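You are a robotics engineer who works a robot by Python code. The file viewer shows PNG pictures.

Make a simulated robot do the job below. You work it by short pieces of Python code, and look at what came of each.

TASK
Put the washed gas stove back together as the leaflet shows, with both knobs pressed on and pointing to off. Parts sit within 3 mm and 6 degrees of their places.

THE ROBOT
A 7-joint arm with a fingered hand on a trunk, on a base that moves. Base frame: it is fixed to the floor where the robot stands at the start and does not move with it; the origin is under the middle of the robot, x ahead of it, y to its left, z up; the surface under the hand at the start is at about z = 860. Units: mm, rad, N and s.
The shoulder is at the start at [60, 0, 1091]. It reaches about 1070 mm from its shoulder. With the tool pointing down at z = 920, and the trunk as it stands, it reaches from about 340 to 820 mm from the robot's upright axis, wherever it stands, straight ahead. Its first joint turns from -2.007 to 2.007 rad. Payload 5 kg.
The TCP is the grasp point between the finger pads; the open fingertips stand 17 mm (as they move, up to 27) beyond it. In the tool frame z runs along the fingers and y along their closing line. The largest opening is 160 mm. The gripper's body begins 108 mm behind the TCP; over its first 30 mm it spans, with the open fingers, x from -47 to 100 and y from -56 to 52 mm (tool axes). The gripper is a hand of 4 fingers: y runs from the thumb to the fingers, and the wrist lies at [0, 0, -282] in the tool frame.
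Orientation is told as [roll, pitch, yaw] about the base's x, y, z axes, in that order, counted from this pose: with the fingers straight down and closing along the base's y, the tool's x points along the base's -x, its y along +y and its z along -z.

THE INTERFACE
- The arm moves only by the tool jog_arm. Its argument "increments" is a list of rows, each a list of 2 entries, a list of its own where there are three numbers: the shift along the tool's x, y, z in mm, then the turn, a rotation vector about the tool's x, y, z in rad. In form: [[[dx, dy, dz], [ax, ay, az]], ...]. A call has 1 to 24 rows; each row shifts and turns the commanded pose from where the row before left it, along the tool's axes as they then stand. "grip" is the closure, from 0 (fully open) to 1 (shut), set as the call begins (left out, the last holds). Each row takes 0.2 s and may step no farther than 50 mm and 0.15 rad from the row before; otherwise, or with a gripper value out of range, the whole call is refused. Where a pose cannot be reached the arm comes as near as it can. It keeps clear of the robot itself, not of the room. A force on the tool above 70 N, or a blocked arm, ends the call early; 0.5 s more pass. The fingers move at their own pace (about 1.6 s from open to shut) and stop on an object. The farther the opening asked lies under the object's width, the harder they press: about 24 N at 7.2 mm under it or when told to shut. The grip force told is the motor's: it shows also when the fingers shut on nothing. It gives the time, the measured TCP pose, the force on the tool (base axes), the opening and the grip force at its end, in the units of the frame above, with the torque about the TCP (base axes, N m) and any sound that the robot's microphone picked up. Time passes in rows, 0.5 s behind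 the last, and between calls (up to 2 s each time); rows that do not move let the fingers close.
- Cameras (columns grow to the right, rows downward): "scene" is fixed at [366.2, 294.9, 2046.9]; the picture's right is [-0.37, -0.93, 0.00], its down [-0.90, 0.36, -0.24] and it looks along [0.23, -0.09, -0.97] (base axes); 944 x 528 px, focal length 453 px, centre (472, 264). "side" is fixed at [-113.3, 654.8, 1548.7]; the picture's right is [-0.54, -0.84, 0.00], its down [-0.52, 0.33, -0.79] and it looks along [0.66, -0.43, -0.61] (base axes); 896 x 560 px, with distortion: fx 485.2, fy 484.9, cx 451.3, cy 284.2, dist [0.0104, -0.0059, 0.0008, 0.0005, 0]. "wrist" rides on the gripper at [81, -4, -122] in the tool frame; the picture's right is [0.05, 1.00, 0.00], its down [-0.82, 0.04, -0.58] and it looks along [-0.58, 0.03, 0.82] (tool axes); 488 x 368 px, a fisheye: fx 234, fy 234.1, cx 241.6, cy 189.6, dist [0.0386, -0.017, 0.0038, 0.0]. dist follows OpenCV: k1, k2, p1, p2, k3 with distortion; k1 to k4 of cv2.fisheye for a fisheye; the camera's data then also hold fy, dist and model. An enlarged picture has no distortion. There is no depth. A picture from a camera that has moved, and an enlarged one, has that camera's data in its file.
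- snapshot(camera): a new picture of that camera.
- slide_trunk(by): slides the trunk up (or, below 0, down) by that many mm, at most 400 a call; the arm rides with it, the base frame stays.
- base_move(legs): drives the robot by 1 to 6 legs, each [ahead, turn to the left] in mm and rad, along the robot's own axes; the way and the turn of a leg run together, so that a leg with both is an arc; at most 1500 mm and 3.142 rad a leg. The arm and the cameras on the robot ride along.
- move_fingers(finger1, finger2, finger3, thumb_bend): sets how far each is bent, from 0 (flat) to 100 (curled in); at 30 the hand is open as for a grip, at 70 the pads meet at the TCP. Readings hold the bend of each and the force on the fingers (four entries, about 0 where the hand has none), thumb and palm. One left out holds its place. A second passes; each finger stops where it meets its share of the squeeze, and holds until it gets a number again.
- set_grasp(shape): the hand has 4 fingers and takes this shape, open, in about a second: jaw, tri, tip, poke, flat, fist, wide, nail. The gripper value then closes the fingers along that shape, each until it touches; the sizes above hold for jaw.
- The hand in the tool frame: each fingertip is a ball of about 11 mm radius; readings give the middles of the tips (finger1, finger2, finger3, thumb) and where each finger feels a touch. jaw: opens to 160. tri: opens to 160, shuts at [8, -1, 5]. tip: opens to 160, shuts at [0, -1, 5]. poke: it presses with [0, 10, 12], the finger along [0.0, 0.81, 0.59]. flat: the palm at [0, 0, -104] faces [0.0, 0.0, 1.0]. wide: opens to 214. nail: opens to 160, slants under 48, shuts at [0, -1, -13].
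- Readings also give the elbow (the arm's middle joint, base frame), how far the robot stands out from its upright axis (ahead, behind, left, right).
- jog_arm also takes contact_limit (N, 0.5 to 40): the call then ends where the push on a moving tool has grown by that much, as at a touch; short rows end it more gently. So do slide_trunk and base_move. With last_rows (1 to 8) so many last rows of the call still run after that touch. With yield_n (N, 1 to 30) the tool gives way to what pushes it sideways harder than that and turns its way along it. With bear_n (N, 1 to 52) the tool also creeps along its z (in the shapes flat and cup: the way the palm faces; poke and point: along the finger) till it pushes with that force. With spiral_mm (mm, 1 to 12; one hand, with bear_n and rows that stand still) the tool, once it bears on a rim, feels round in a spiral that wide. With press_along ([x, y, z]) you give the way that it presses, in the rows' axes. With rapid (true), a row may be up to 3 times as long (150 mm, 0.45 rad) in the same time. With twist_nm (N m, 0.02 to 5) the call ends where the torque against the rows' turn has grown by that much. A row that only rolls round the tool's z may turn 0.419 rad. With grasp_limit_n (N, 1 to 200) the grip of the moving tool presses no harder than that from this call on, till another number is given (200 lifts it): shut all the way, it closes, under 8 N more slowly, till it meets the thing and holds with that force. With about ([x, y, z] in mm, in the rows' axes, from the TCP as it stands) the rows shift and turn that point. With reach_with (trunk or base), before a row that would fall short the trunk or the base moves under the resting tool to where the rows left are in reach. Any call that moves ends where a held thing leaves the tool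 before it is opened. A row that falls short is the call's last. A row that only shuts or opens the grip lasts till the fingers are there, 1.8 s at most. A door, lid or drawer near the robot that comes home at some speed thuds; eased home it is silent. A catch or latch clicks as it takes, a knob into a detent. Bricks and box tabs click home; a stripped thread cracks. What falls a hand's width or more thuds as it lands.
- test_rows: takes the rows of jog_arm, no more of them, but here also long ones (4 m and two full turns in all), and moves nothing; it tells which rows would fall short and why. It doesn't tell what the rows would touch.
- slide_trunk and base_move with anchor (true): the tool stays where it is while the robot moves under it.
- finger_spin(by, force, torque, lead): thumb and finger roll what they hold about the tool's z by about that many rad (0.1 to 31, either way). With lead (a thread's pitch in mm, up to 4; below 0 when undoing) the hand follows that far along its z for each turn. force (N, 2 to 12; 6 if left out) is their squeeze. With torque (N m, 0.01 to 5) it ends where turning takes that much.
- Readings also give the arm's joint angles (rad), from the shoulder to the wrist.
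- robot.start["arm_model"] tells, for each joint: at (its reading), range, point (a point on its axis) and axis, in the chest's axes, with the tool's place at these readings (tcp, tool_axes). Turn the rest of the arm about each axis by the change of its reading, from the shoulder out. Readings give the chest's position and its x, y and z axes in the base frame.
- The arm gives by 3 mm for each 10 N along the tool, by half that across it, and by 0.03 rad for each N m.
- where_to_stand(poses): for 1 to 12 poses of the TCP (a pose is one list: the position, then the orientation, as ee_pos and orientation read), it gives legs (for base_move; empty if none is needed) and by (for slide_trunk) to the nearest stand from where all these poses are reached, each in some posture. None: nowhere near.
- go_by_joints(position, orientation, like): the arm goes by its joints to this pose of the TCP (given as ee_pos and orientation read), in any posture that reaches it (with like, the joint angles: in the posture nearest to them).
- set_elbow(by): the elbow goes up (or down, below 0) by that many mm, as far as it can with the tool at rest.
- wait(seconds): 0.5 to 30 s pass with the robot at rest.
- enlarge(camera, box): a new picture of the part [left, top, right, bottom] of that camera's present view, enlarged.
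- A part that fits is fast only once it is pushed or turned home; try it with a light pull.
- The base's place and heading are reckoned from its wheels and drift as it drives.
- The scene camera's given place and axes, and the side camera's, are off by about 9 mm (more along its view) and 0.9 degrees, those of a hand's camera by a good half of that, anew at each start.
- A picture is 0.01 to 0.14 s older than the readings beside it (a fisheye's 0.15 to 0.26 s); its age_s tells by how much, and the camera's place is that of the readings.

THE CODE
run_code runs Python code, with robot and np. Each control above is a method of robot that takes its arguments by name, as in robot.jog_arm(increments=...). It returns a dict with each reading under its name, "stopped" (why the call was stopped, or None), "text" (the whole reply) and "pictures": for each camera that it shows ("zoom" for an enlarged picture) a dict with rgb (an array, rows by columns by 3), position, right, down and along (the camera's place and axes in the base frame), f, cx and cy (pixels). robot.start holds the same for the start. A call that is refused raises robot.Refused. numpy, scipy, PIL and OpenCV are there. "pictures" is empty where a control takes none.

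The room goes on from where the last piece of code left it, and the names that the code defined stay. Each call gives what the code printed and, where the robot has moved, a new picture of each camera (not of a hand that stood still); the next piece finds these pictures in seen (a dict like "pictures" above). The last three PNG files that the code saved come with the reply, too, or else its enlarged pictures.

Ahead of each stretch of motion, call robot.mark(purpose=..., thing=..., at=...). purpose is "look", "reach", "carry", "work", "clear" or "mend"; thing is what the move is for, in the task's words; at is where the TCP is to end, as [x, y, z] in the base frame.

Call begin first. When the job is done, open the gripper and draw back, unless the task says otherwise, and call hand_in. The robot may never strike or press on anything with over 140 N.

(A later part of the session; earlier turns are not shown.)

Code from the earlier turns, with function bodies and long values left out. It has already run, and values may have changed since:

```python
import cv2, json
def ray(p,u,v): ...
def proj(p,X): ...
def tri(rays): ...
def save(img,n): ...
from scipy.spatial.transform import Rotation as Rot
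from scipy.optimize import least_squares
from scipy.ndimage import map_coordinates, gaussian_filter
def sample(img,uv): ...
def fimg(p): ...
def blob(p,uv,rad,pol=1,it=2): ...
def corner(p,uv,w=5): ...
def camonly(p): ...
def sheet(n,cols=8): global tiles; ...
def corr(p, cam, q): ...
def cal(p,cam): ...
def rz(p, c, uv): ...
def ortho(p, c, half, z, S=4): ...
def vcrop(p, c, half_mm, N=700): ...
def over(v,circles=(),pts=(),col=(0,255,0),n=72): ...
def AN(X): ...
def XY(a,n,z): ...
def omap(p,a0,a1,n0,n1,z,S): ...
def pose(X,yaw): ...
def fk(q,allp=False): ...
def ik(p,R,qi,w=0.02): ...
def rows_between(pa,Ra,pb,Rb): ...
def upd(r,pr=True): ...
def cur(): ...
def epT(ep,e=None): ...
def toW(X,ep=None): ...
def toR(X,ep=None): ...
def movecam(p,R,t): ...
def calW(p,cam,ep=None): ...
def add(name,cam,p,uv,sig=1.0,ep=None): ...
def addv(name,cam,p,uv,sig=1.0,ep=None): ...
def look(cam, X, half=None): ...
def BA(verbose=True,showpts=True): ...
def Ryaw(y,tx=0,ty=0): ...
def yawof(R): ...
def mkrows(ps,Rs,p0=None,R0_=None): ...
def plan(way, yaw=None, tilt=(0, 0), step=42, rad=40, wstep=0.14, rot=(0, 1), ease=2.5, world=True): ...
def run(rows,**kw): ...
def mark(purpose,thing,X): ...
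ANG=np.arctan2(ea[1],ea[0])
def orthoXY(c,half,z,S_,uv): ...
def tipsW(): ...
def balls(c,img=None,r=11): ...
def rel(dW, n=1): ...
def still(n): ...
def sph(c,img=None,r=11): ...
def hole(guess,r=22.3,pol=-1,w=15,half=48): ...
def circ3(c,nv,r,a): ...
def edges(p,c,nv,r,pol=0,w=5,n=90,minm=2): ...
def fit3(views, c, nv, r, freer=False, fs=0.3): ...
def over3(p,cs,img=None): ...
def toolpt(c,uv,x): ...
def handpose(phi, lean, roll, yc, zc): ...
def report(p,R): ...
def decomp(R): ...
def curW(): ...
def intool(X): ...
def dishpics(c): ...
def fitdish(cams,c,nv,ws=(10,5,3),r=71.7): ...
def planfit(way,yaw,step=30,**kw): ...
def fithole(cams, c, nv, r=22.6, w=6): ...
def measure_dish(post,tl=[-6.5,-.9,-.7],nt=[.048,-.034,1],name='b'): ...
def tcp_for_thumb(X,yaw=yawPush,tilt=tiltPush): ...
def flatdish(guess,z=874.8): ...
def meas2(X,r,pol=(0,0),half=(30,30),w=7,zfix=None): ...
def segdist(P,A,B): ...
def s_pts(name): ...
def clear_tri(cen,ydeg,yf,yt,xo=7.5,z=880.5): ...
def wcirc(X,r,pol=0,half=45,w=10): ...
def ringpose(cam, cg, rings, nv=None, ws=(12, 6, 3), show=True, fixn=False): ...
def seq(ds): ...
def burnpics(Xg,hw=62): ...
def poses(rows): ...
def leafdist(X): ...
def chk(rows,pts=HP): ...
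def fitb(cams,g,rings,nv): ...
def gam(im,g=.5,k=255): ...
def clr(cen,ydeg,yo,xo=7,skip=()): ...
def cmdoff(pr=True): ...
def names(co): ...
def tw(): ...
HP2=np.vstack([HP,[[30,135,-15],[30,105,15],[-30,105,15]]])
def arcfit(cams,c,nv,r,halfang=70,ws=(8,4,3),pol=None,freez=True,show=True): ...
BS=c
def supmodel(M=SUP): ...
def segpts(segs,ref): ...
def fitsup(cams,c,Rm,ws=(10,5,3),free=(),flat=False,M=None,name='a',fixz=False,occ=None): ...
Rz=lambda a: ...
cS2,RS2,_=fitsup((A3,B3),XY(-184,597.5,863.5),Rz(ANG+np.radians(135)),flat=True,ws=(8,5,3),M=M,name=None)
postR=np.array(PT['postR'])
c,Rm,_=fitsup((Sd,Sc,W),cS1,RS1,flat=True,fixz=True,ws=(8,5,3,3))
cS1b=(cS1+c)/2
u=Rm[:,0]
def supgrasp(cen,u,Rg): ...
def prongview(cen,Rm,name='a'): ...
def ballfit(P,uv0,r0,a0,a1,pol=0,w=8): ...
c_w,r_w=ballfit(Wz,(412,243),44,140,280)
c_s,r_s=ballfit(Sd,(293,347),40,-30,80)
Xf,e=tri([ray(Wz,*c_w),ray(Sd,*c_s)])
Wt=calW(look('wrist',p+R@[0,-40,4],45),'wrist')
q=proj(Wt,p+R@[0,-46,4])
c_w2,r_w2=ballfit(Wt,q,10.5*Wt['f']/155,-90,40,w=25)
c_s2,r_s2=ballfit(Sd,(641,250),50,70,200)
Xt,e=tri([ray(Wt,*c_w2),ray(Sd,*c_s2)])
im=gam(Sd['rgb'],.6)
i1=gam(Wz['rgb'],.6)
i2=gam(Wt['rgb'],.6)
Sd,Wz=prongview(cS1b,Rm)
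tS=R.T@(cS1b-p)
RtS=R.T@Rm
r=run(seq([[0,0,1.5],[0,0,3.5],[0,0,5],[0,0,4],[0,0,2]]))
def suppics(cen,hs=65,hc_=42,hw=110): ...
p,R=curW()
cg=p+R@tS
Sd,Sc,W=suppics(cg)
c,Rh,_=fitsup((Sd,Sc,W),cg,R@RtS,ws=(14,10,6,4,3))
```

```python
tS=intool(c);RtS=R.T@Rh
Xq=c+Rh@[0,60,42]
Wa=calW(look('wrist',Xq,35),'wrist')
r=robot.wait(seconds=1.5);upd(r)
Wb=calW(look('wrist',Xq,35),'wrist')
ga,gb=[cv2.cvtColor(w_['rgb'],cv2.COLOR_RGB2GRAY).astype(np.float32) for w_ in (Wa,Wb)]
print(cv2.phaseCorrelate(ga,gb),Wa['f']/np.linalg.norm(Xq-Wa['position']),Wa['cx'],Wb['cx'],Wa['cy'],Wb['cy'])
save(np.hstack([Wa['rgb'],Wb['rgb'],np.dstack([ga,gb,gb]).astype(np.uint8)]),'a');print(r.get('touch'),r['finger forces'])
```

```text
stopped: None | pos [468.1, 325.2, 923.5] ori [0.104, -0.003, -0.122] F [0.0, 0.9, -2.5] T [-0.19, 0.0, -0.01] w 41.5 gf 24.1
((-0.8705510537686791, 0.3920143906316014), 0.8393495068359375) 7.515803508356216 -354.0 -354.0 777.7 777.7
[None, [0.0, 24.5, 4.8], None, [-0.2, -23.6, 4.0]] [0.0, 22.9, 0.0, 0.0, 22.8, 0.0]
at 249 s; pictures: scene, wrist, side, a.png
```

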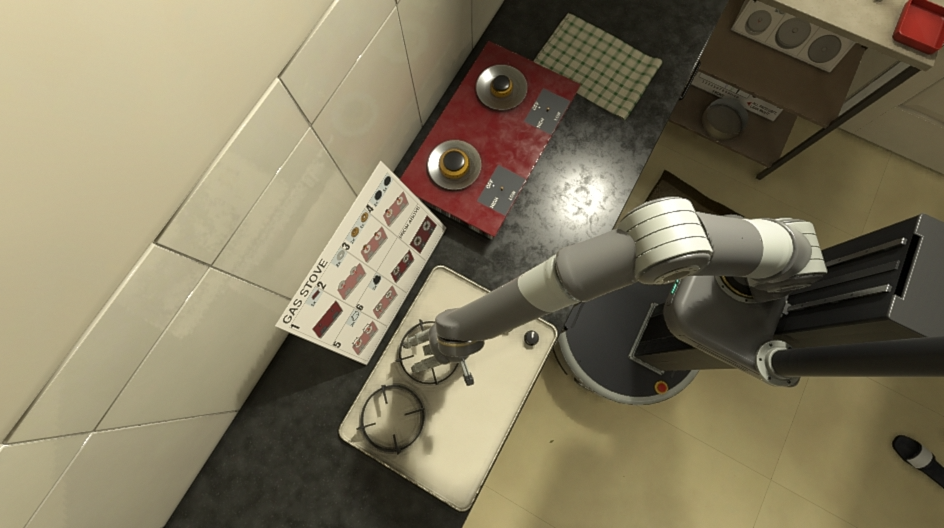

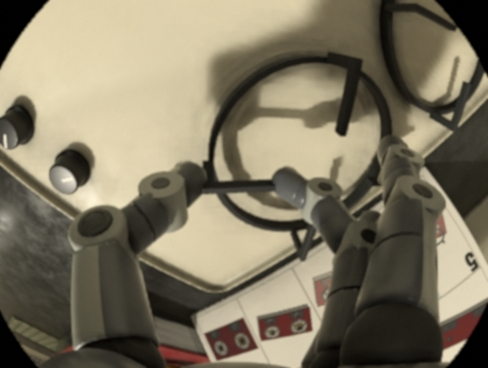

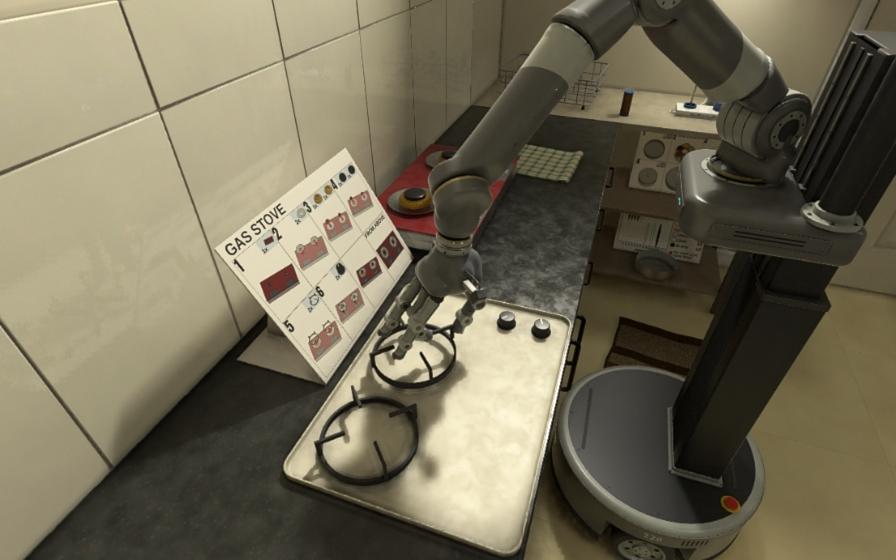

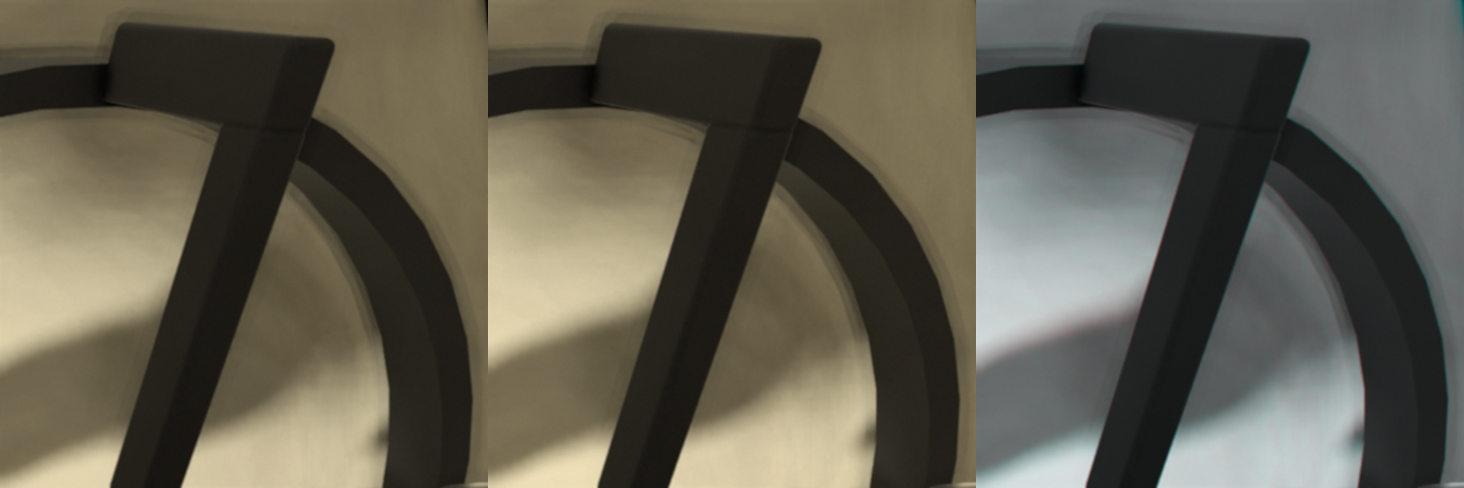

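```python
Rdes=Rz(-0.8976+np.radians(135))
def carry_sup(cen,via,zb=948.,zt=1035.,step=36):
    Rg=Rdes@RtS.T;yw,TL=decomp(Rg);goal=np.r_[cen[:2],zb]-Rg@tS
    p,R=curW();print(yw,TL,goal.round(1),AN(goal).round(0))
    way=[np.r_[p[:2],zt-5]]+[XY(a_,n_,zt) for a_,n_ in via]+[np.r_[goal[:2],zt],goal]
    rows=planfit(way,yw,tilt=TL,step=step,rad=70,rot=(.02,.5),ease=4)
    P_=poses(rows);print([(AN(q[0]+q[1]@tS).round().astype(int).tolist(),round((q[0]+q[1]@tS)[2])) for q in P_])
    ring=np.array([tS+RtS@[83*np.cos(a),83*np.sin(a),z] for a in np.linspace(0,6.28,16) for z in (0,45)])
    chk(rows,np.vstack([HP2,ring]));return rows
rows=carry_sup(BS,[(560,600)])
t=robot.test_rows(increments=rows[:24]);print(t['text'][:200])
```

```text
-0.11199143798332852 (np.float64(-0.13667917071697666), np.float64(-0.005058279669573522)) [1059.7 -139.6  992.2] [774. 737.]
rows 24 step 44.0
[([-1, 595], 887), ([-1, 595], 906), ([1, 595], 935), ([18, 597], 968), ([57, 600], 984), ([100, 604], 986), ([142, 608], 986), ([185, 612], 987), ([228, 616], 987), ([271, 620], 988), ([314, 624], 989), ([356, 628], 989), ([399, 632], 990), ([442, 636], 990), ([485, 642], 990), ([526, 655], 991), ([564, 673], 991), ([601, 696], 991), ([637, 720], 991), ([673, 743], 991), ([705, 763], 987), ([727, 777], 975), ([732, 780], 958), ([732, 780], 948)]
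leaflet 52.7 wall 82.2
every row is in reach
fingertips at the last pose, as now bent (base frame): [[1048.0, -36.0, 999.0], [1069.0, -107.0, 987.0], [1108.0, -38.0, 1003.0], [1062.0, -169.0, 980.0]]
at 249 s; pictures: scene, wrist, side
```

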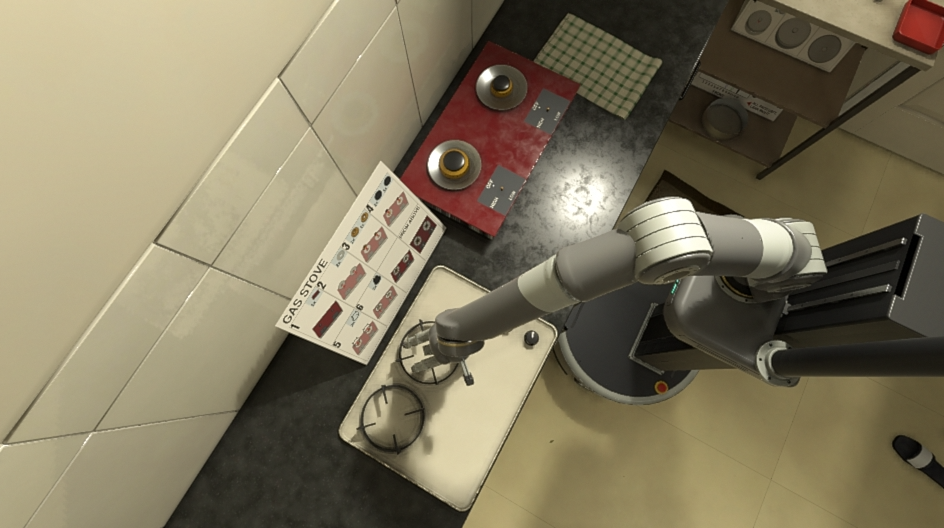

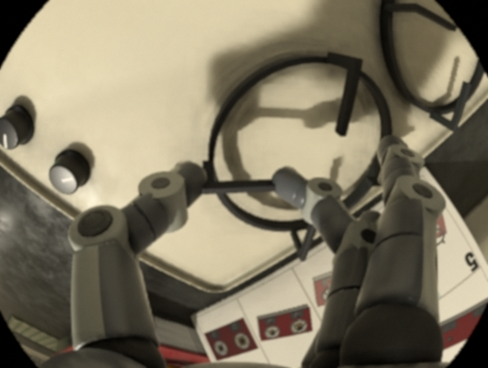

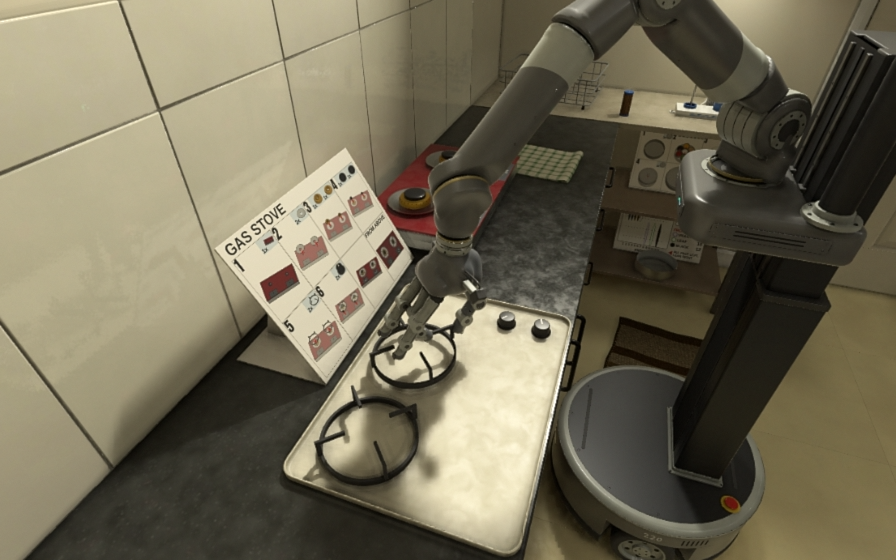

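```python
rows=carry_sup(BS,[(560,600)])
r=run(rows);tw()
p,R=curW();cg=p+R@tS
Sd,Sc,W=suppics(cg,40,36)
c,Rh,_=fitsup((Sd,Sc),cg,R@RtS,ws=(12,8,5,4,3));print(tS.round(1),intool(c).round(1),Rot.from_matrix(R.T@Rh@RtS.T).as_rotvec().round(3),c-BS)
save(gam(W['rgb'],.6),'w')
```

```text
-0.11199143798332852 (np.float64(-0.13667917071697666), np.float64(-0.005058279669573522)) [1059.7 -139.6  992.2] [774. 737.]
rows 24 step 44.0
[([-1, 595], 887), ([-1, 595], 906), ([1, 595], 935), ([18, 597], 968), ([57, 600], 984), ([100, 604], 986), ([142, 608], 986), ([185, 612], 987), ([228, 616], 987), ([271, 620], 988), ([314, 624], 989), ([356, 628], 989), ([399, 632], 990), ([442, 636], 990), ([485, 642], 990), ([526, 655], 991), ([564, 673], 991), ([601, 696], 991), ([637, 720], 991), ([673, 743], 991), ([705, 763], 987), ([727, 777], 975), ([732, 780], 958), ([732, 780], 948)]
leaflet 52.7 wall 82.2
stopped: None | pos [1065.1, -138.0, 989.2] ori [0.137, -0.007, -0.13] F [0.0, 0.3, -2.7] T [-0.18, 0.0, -0.02] w 41.1 gf 23.8
  world [1058.2 -140.6  989.2] aim err [-1.5 -0.9 -3. ] tips [[30.2, 99.0, 4.0], [0.7, 30.7, 5.3], [-30.6, 104.2, 1.2], [0.0, -32.2, 4.0]] ff [0.0, 22.7, 0.1, 0.0, 22.7, 0.0]
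   touch [None, [-0.1, 23.8, 4.5], None, [-0.1, -22.9, 5.1]]
   joints allow a turn about the tool's z of [5.236, -1.571]
touchW [None, [1061.1, -116.6, 988.0], None, [1055.7, -162.5, 981.0]] tipsW [[1039.8, -39.1, 998.5], [1061.2, -109.6, 988.1], [1100.7, -41.5, 1002.5], [1054.5, -171.7, 980.8]]
sup [1066.3  -81.7  944.4] AN [733.1 778.6] ang 134.39 n [0.015 0.008 1.   ] e 0.12 [274, 285] {}
[ 0.2 53.8 52. ] [-0.8 52.8 52.5] [0.01  0.016 0.001] [ -0.12648333  -2.04240178 -11.08324082]
at 255 s; pictures: scene, wrist, side, a0.png, a1.png, w.png
```

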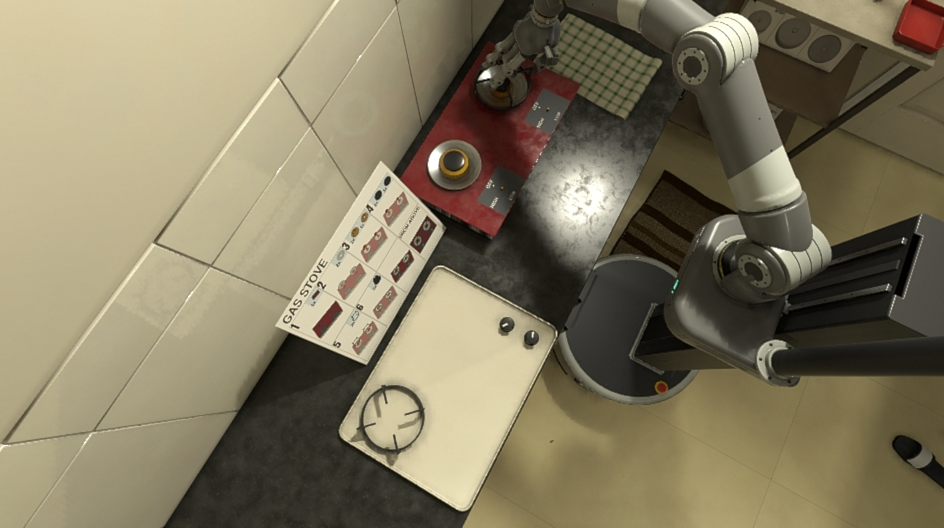

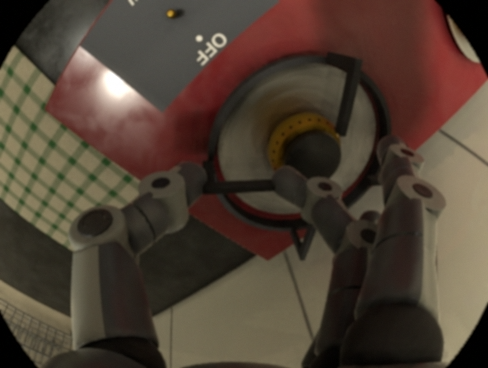

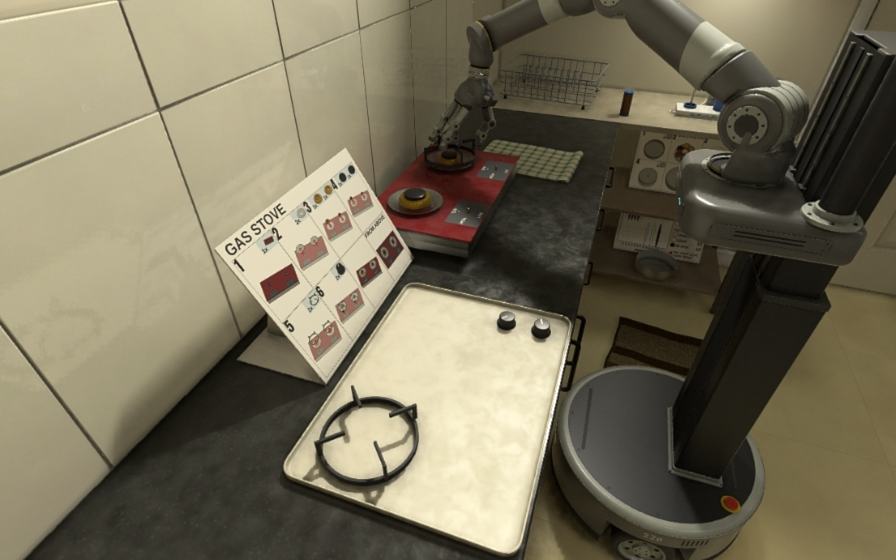

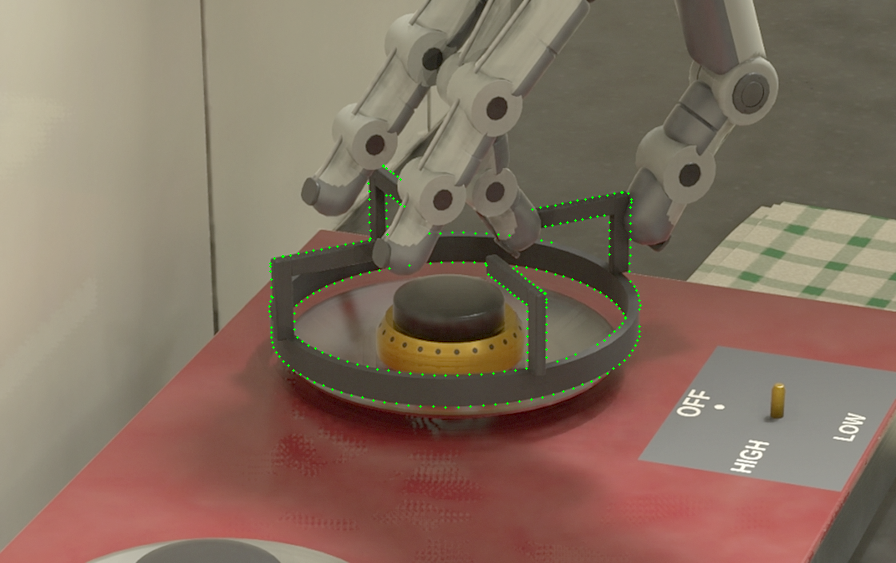

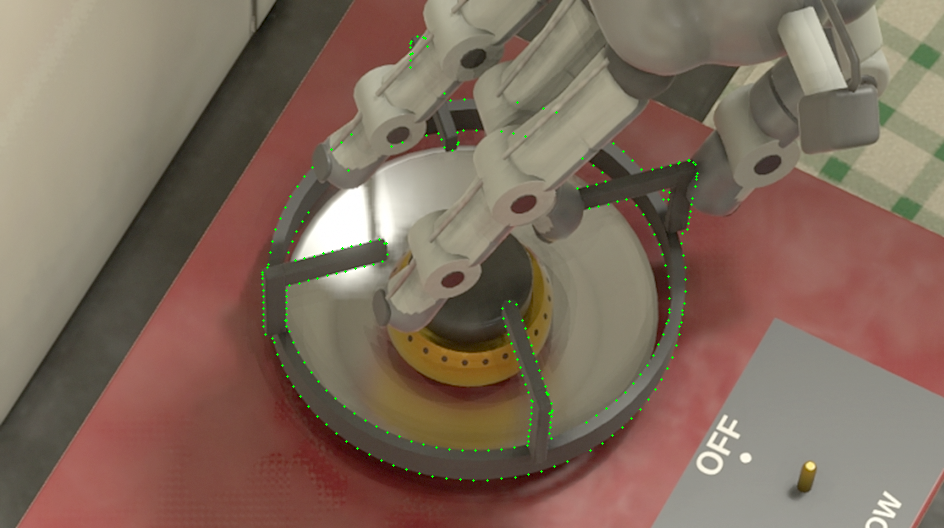

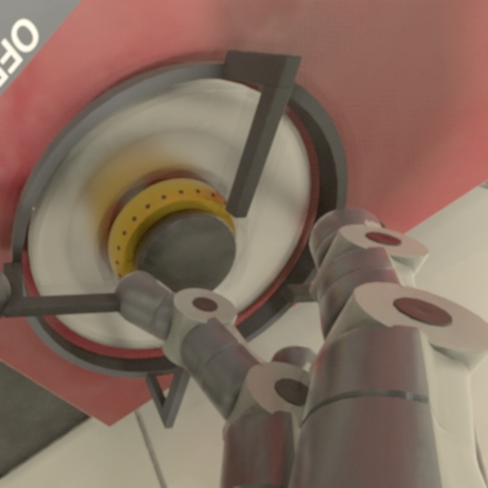

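```python
tS=intool(c);RtS=R.T@Rh
rows=seq([[-.1,1.1,-1.5],[0,.3,-2],[0,0,-3],[0,0,-3],[0,0,-3],[0,0,-2],[0,0,-1.5],[0,0,-1.5],[0,0,-1.5]])
r=run(rows,contact_limit=4);tw()
p,R=curW();cg=p+R@tS
Sd,Sc,W=suppics(cg,40,36)
c,Rh,_=fitsup((Sd,Sc),cg,R@RtS,ws=(8,5,4,3));print(c-BS)
```

```text
stopped: None | pos [1065.3, -136.7, 969.4] ori [0.139, -0.007, -0.13] F [-0.4, 0.8, 0.5] T [-0.18, 0.01, -0.02] w 41.2 gf 24.5
  world [1058.4 -139.3  969.4] aim err [ 0.3 -0.1 -0.8] tips [[30.2, 99.3, 2.5], [0.7, 30.7, 5.3], [-30.6, 104.2, 1.2], [0.0, -32.2, 4.0]] ff [0.0, 24.0, 0.0, 0.0, 23.5, 0.0]
   touch [None, [0.0, 24.7, 5.4], None, [-0.4, -22.7, 5.1]]
   joints allow a turn about the tool's z of [5.236, -1.571]
touchW [None, [1061.4, -114.3, 967.5], None, [1056.2, -161.0, 961.2]] tipsW [[1040.0, -37.7, 980.5], [1061.3, -108.3, 968.4], [1100.9, -40.3, 982.9], [1054.7, -170.4, 961.0]]
sup [1067.8  -79.8  927.4] AN [732.5 780.9] ang 134.2 n [ 0.001 -0.001  1.   ] e 0.21 [259, 285] {}
[  1.32527952  -0.09970115 -28.10954087]
at 257 s; pictures: scene, wrist, side, a0.png, a1.png
```

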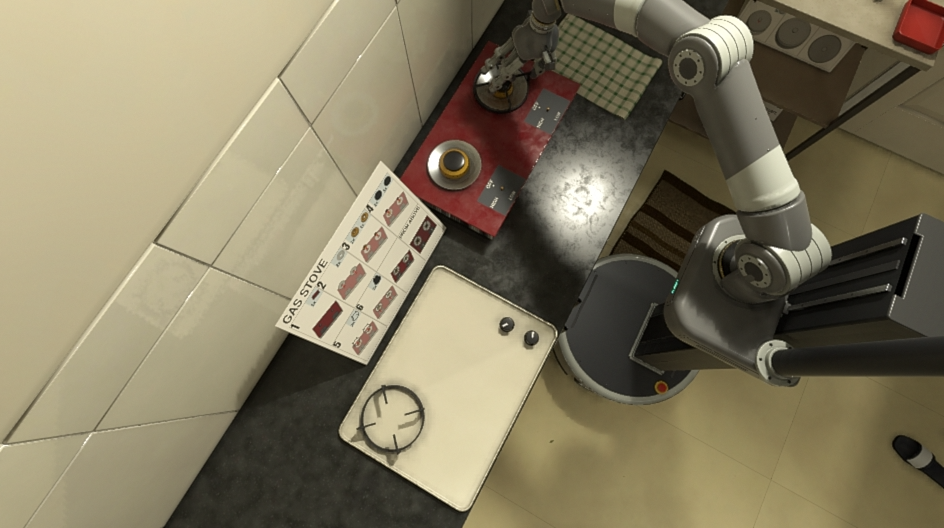

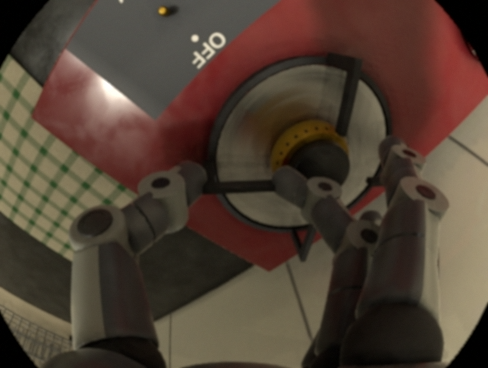

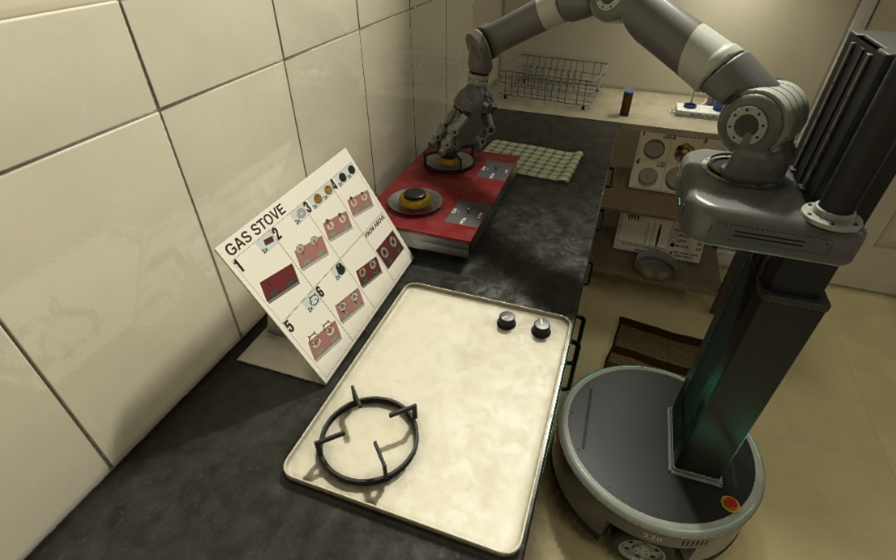

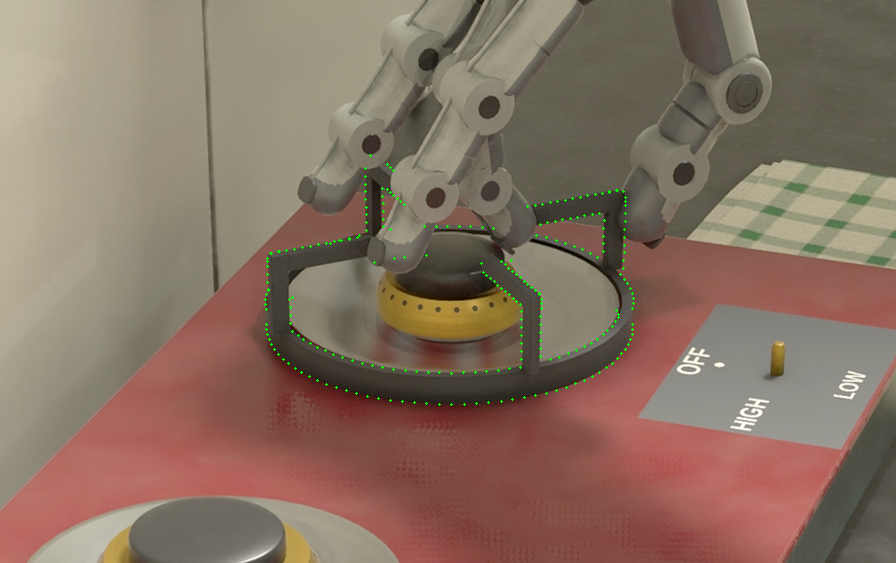

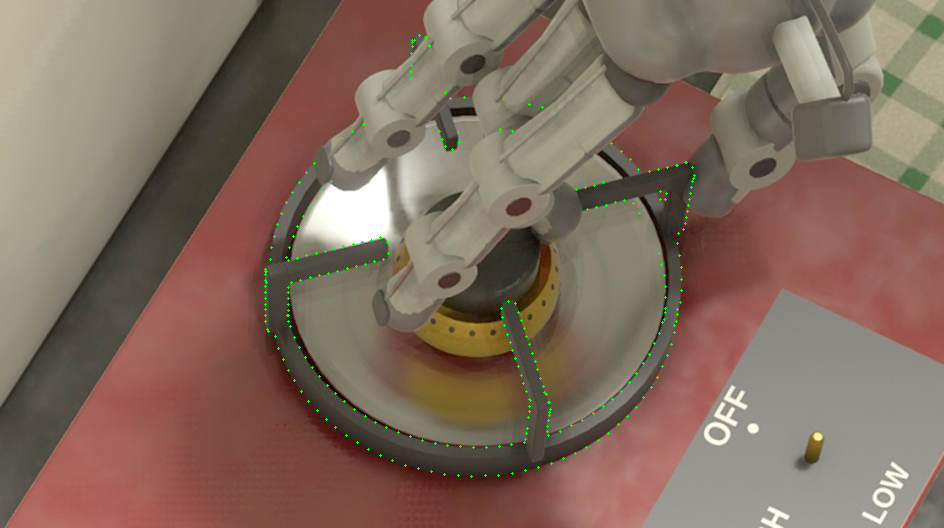

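```python
r=run(seq([[-1.3,-.1,0.8]]));tw()
p,R=curW();cg=c+[-1,0,0]
Sd,Sc,W=suppics(cg,40,36)
c,Rh,_=fitsup((Sd,Sc),cg,Rh,ws=(5,4,3),name=None);print(c-BS)
if np.linalg.norm((c-BS)[:2])<1.6:
    mark('clear','pan support',p+[0,0,45])
    r=run(seq([[0,0,0],[0,0,1.5],[0,0,6],[0,0,12],[0,0,15],[0,0,11]]),grip=0.665);tw()
    Sd,Sc,W=suppics(cg,40,36)
    c,Rh,_=fitsup((Sd,Sc),c,Rh,ws=(5,4,3));print(c-BS)
    X=cS2+[0,0,20]
    A3=calW(look('side',X,70),'side');B3=calW(look('scene',X,45),'scene')
    cS2,RS2,_=fitsup((A3,B3),cS2,RS2,flat=True,ws=(5,4,3),name=None)
```

```text
stopped: None | pos [1064.7, -136.8, 970.3] ori [0.137, -0.007, -0.13] F [-0.2, -0.2, -1.5] T [-0.12, 0.0, 0.0] w 41.2 gf 23.6
  world [1057.8 -139.4  970.3] aim err [ 0.7 -0.   0.1] tips [[29.8, 96.6, 3.7], [0.7, 30.7, 5.3], [-30.6, 104.2, 1.2], [0.0, -32.2, 4.0]] ff [0.0, 23.2, 0.1, 0.0, 23.5, 0.0]
   touch [None, [0.1, 24.1, 5.1], None, [0.3, -22.8, 5.4]]
   joints allow a turn about the tool's z of [5.236, -1.571]
touchW [None, [1060.6, -115.0, 968.5], None, [1054.9, -161.1, 961.8]] tipsW [[1039.5, -40.3, 979.6], [1060.8, -108.4, 969.2], [1100.3, -40.3, 983.6], [1054.1, -170.5, 961.9]]
sup [1066.7  -80.4  927.6] AN [732.3 779.7] ang 134.11 n [ 0.001 -0.001  1.   ] e 0.21 [259, 280] {}
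[  0.2433751   -0.70622075 -27.92252749]
stopped: None | pos [1064.7, -136.4, 1017.1] ori [0.144, -0.008, -0.13] F [-0.5, -0.2, 0.8] T [-0.01, 0.03, 0.04] w 53.9 gf 0.0
  world [1057.8 -139.  1017.1] aim err [0.  0.4 1.3] tips [[29.8, 121.7, -12.3], [0.0, 37.6, 6.1], [-30.4, 125.0, -14.6], [-0.6, -38.9, 3.4]] ff [0.1, 0.0, 0.0, 0.1, 0.0, 0.1]
   joints allow a turn about the tool's z of [5.411, -1.571]
touchW [] tipsW [[1042.0, -17.6, 1046.5], [1062.3, -101.2, 1016.5], [1102.1, -21.8, 1049.7], [1053.9, -176.8, 1008.2]]
sup [1066.5  -80.1  927.5] AN [732.  779.7] ang 134.17 n [ 0.002 -0.002  1.   ] e 0.2 [274, 307] {}
[  0.06399598  -0.4789773  -28.00319101]
sup [349.5 518.8 864.2] AN [-184.4  597.8] ang 134.72 n [0. 0. 1.] e 0.22 [352, 451] {}
at 260 s; pictures: scene, wrist, side, a0.png, a1.png
```

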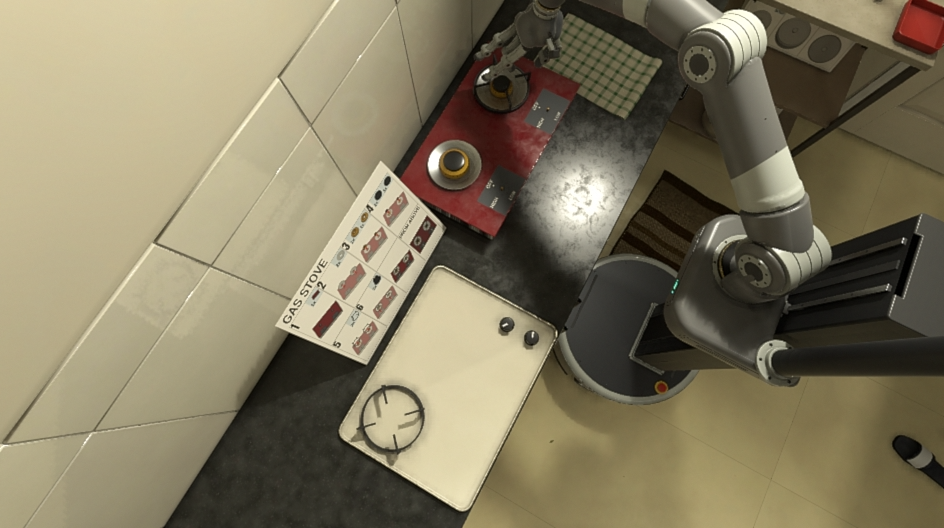

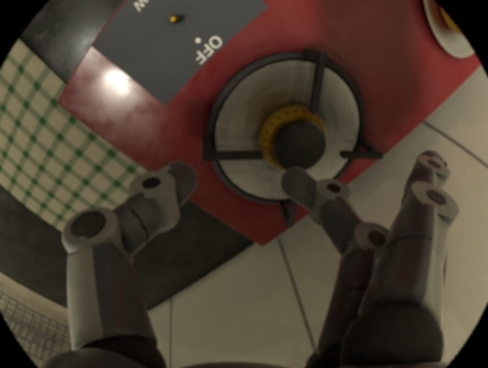

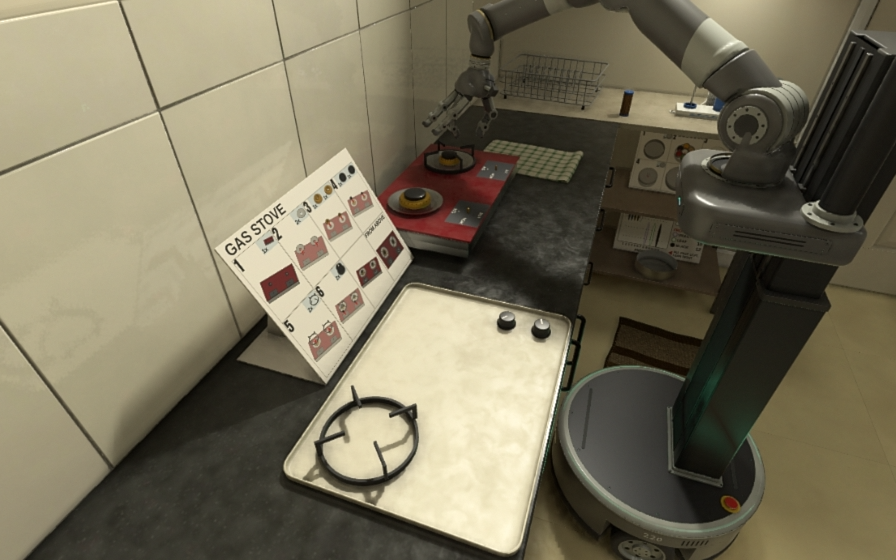

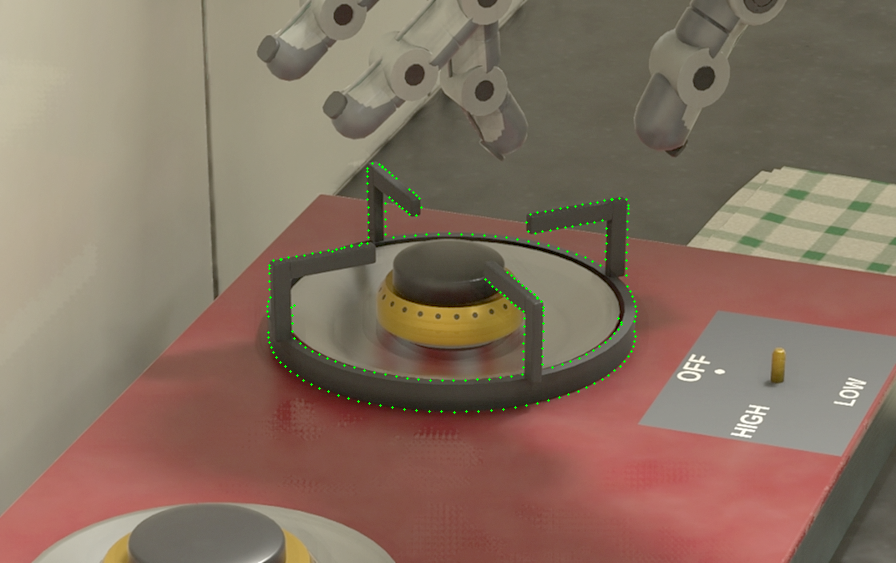

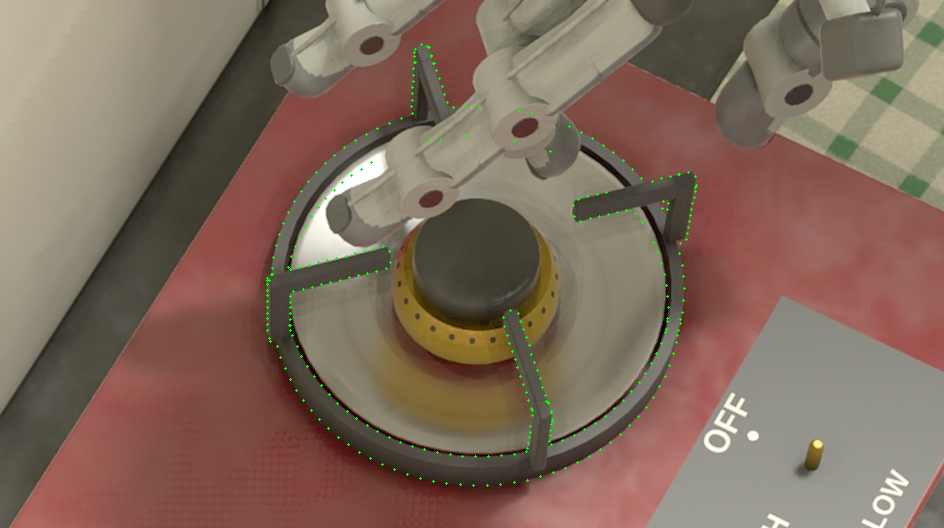

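```python
SUPR=(c.copy(),Rh.copy())
u=RS2[:,0];yw=np.radians(134.72)+ANG-np.pi/2; TL=(-0.125,0); Rg=Ryaw(yw,*TL)
gS=supgrasp(cS2,u,Rg)+[0,0,1.3];hov=gS+[0,0,26]
mark('reach','pan support',gS)
rows=planfit([XY(400,620,1010),np.r_[hov[:2],985],hov],yw,tilt=TL,step=42,rad=70,ease=2.5);chk(rows,HP2)
print([(AN(q[0]).round().astype(int).tolist(),round(q[0][2])) for q in poses(rows)])
tr=rows[:-1]+[[list(np.array(rows[-1][0])+[0,0,28]),rows[-1][1]]]
t=robot.test_rows(increments=tr[:24]);print(t['text'][:400])
if 'every row is in reach' in t['text'] and len(rows)<=24:
    r=run(rows,grip=0.6);tw();Sd,Wz=prongview(cS2,RS2)
```

```text
rows 24 step 45.0
leaflet 82.2 wall 98.5
[([758, 732], 1017), ([730, 723], 1016), ([688, 710], 1015), ([646, 697], 1015), ([604, 684], 1014), ([562, 670], 1013), ([520, 657], 1012), ([478, 644], 1011), ([436, 632], 1011), ([393, 622], 1009), ([350, 614], 1008), ([306, 609], 1006), ([262, 603], 1004), ([219, 598], 1002), ([175, 593], 1000), ([131, 587], 998), ([87, 582], 996), ([44, 577], 994), ([0, 571], 992), ([-44, 566], 990), ([-87, 561], 987), ([-129, 556], 974), ([-141, 554], 949), ([-141, 554], 934)]
every row is in reach
fingertips at the last pose, as now bent (base frame): [[338.0, 590.0, 934.0], [358.0, 506.0, 906.0], [397.0, 586.0, 938.0], [349.0, 430.0, 899.0]]
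stopped: None | pos [351.6, 465.2, 936.1] ori [0.123, 0.002, -0.12] F [-1.0, -0.4, -0.2] T [0.01, 0.04, -0.03] w 64.0 gf 0.0
  world [337.8 454.3 936.1] aim err [-4.9 -3.6  1.9] tips [[29.8, 121.7, -12.3], [0.2, 42.1, 6.2], [-30.4, 125.0, -14.6], [0.3, -45.1, 3.7]] ff [0.0, 0.0, 0.0, 0.1, 0.0, 0.0]
   joints allow a turn about the tool's z of [3.665, -2.967]
touchW [] tipsW [[321.1, 576.1, 963.3], [342.2, 496.6, 935.1], [381.3, 572.6, 965.9], [332.7, 410.3, 926.9]]
tip face [-4.6 25.2 33.2] post face [ -4.5 -21.8  33.5]
at 265 s; pictures: scene, wrist, side, a0.png, a1.png
```

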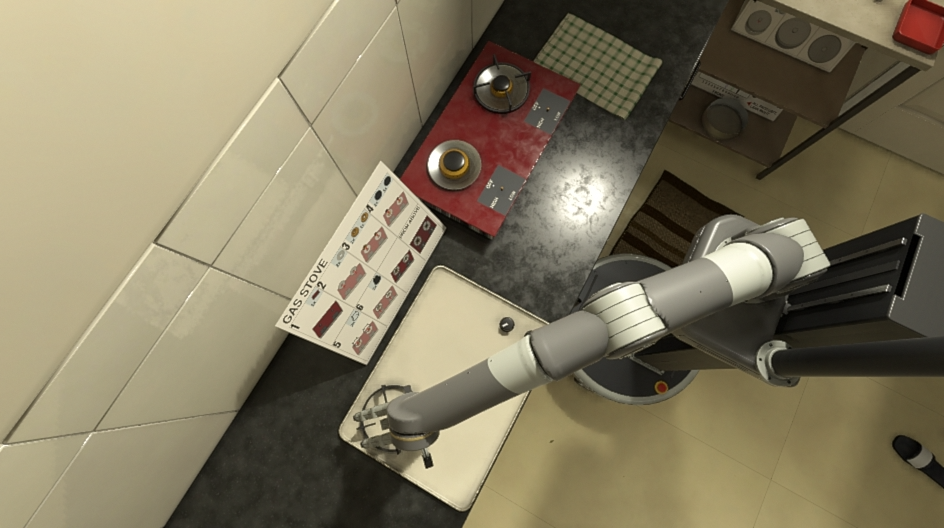

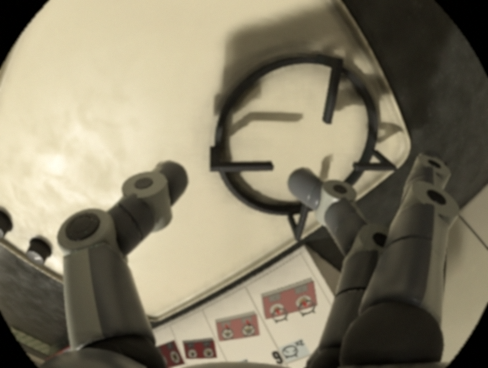

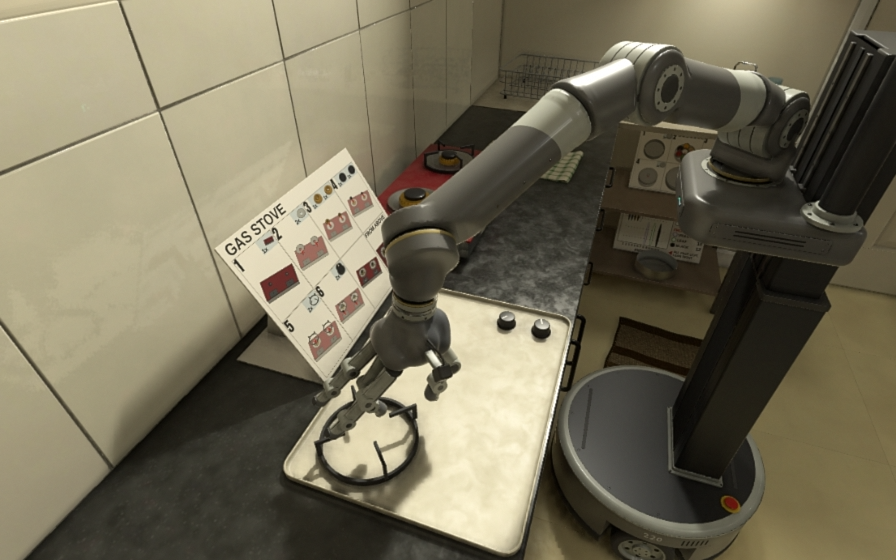

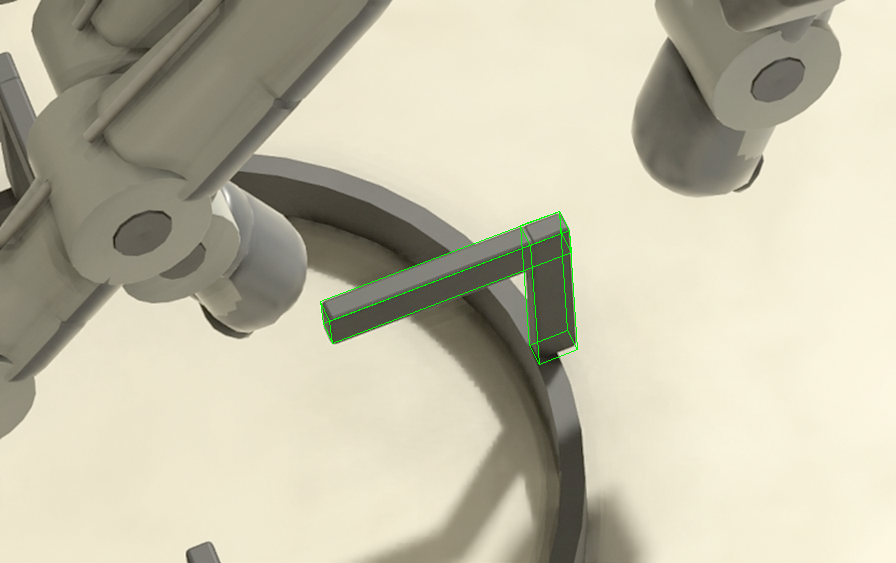

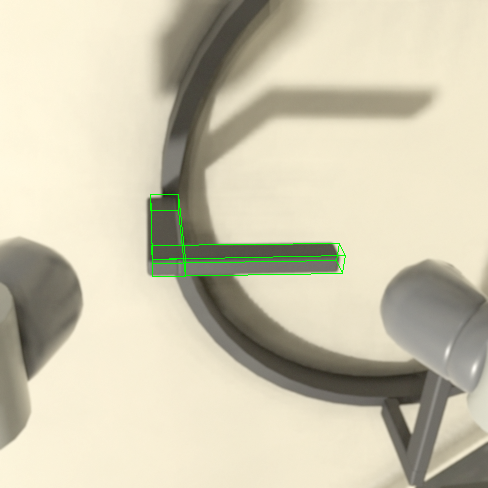

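```python
off=cmdoff();print(off)
p,R=curW();gS=supgrasp(cS2,u,R)+[0,0,1.1]
d=gS-p-off*.35;print(d)
r=run(seq([d*[.45,.45,.14],d*[.4,.4,.26],d*[.15,.15,.28],d*[0,0,.21],d*[0,0,.11]]),contact_limit=6);tw()
Sd,Wz=prongview(cS2,RS2)
```

```text
[[ 0.7 -0.2 -1.3]
 [ 1.5 -0.5 -1.1]
 [ 0.5  0.1 -0.9]
 [ 2.  -0.3 -0.9]]
[ 1.17602001 -0.20641441 -1.04271174]
[  4.58554868   3.70239105 -27.66554547]
stopped: None | pos [357.2, 468.8, 907.8] ori [0.124, 0.004, -0.12] F [0.6, 0.1, 0.4] T [-0.01, 0.01, -0.02] w 64.0 gf 0.2
  world [343.3 458.  907.8] aim err [ 1.  -0.  -0.6] tips [[29.8, 121.7, -12.3], [0.2, 42.1, 6.2], [-30.4, 125.0, -14.6], [0.3, -45.1, 3.7]] ff [0.0, 0.1, 0.0, 0.0, 0.0, 0.0]
   joints allow a turn about the tool's z of [3.491, -2.967]
touchW [] tipsW [[326.7, 579.8, 935.2], [347.7, 500.3, 906.9], [386.9, 576.2, 937.6], [338.2, 414.0, 898.6]]
tip face [ 0.6 24.5  4.7] post face [  0.7 -22.5   4.9]
at 267 s; pictures: scene, wrist, side, a0.png, a1.png
```

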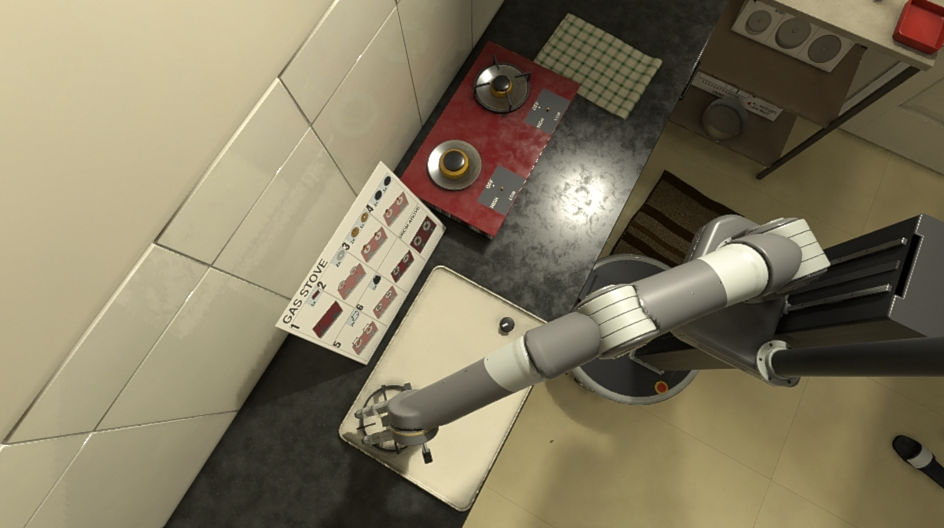

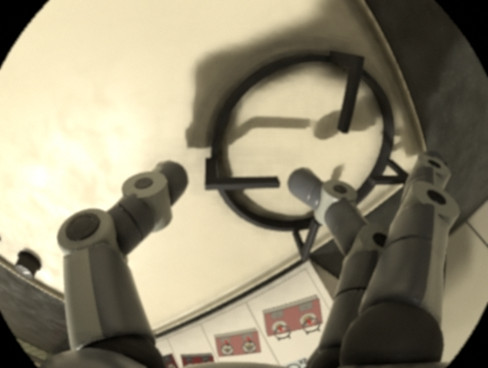

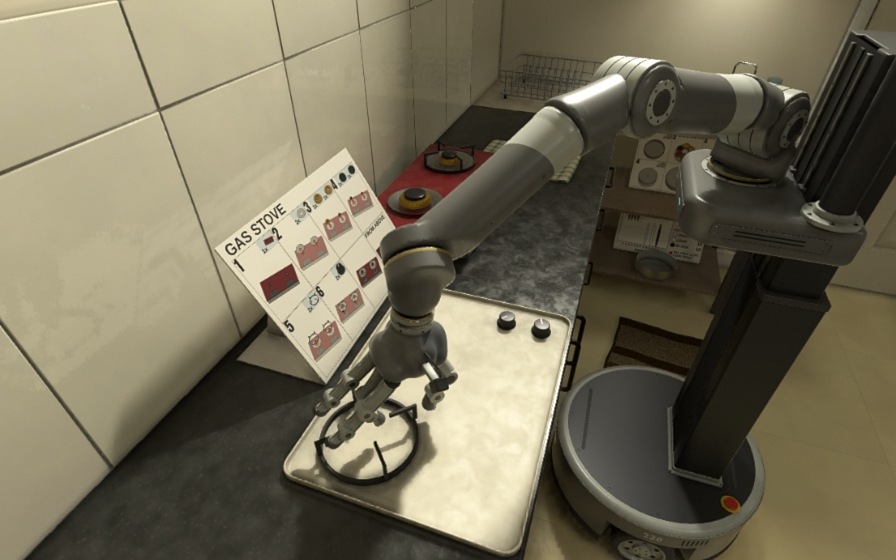

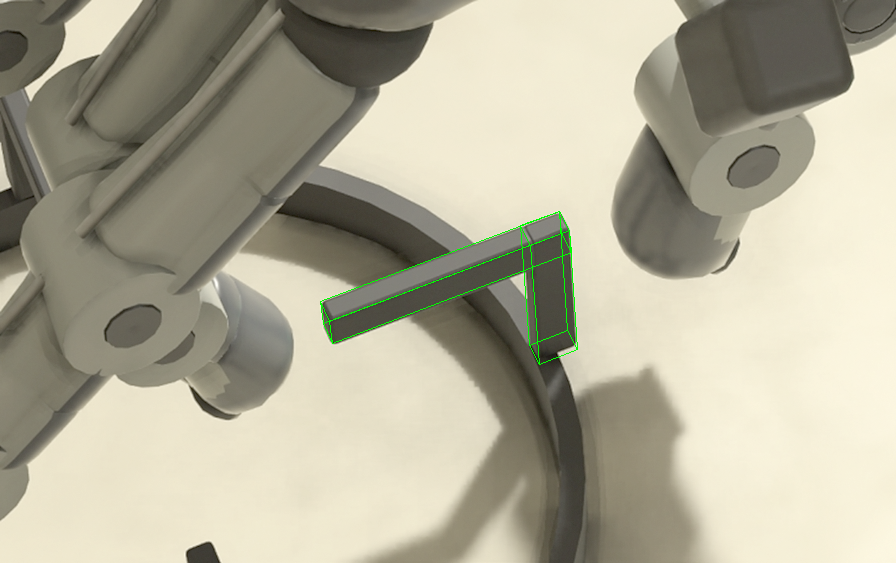

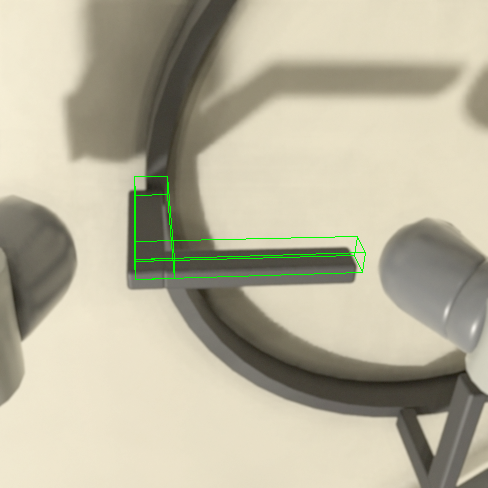

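```python
W=calW(look('wrist',cS2+[0,0,25],125),'wrist')
p,R=curW()
for g0 in ([-2,-1.2,0],[0,-1.2,-3]):
    cw,Rw,_=fitsup((W,),cS2+R@g0,RS2,flat=True,ws=(4,3,2.5,2.5))
    print('tip',intool(cw+Rw@[-36.3,0,42]).round(1),'post',intool(cw+Rw@[-82.9,0,36]).round(1))
# scene: parked fingertips and camera box against the readings
Sc=calW(look('scene',p+R@[0,70,0],45),'scene');im=gam(Sc['rgb'],.7)
for X in tipsW():
    q=proj(Sc,X);cv2.circle(im,(int(q[0]),int(q[1])),int(10*Sc['f']/np.linalg.norm(X-Sc['position'])),(255,0,255),1)
save(im,'b')
```

```text
sup [351.6 517.4 864.9] AN [-181.9  598.6] ang 134.96 n [0. 0. 1.] e 0.33 [335] {}
tip [-1.9 23.4  3.8] post [ -2.  -23.6   4. ]
sup [351.6 517.5 864.9] AN [-181.9  598.6] ang 134.98 n [0. 0. 1.] e 0.34 [333] {}
tip [-1.9 23.4  3.8] post [ -2.  -23.6   4. ]
at 267 s; pictures: a0.png, b.png
```

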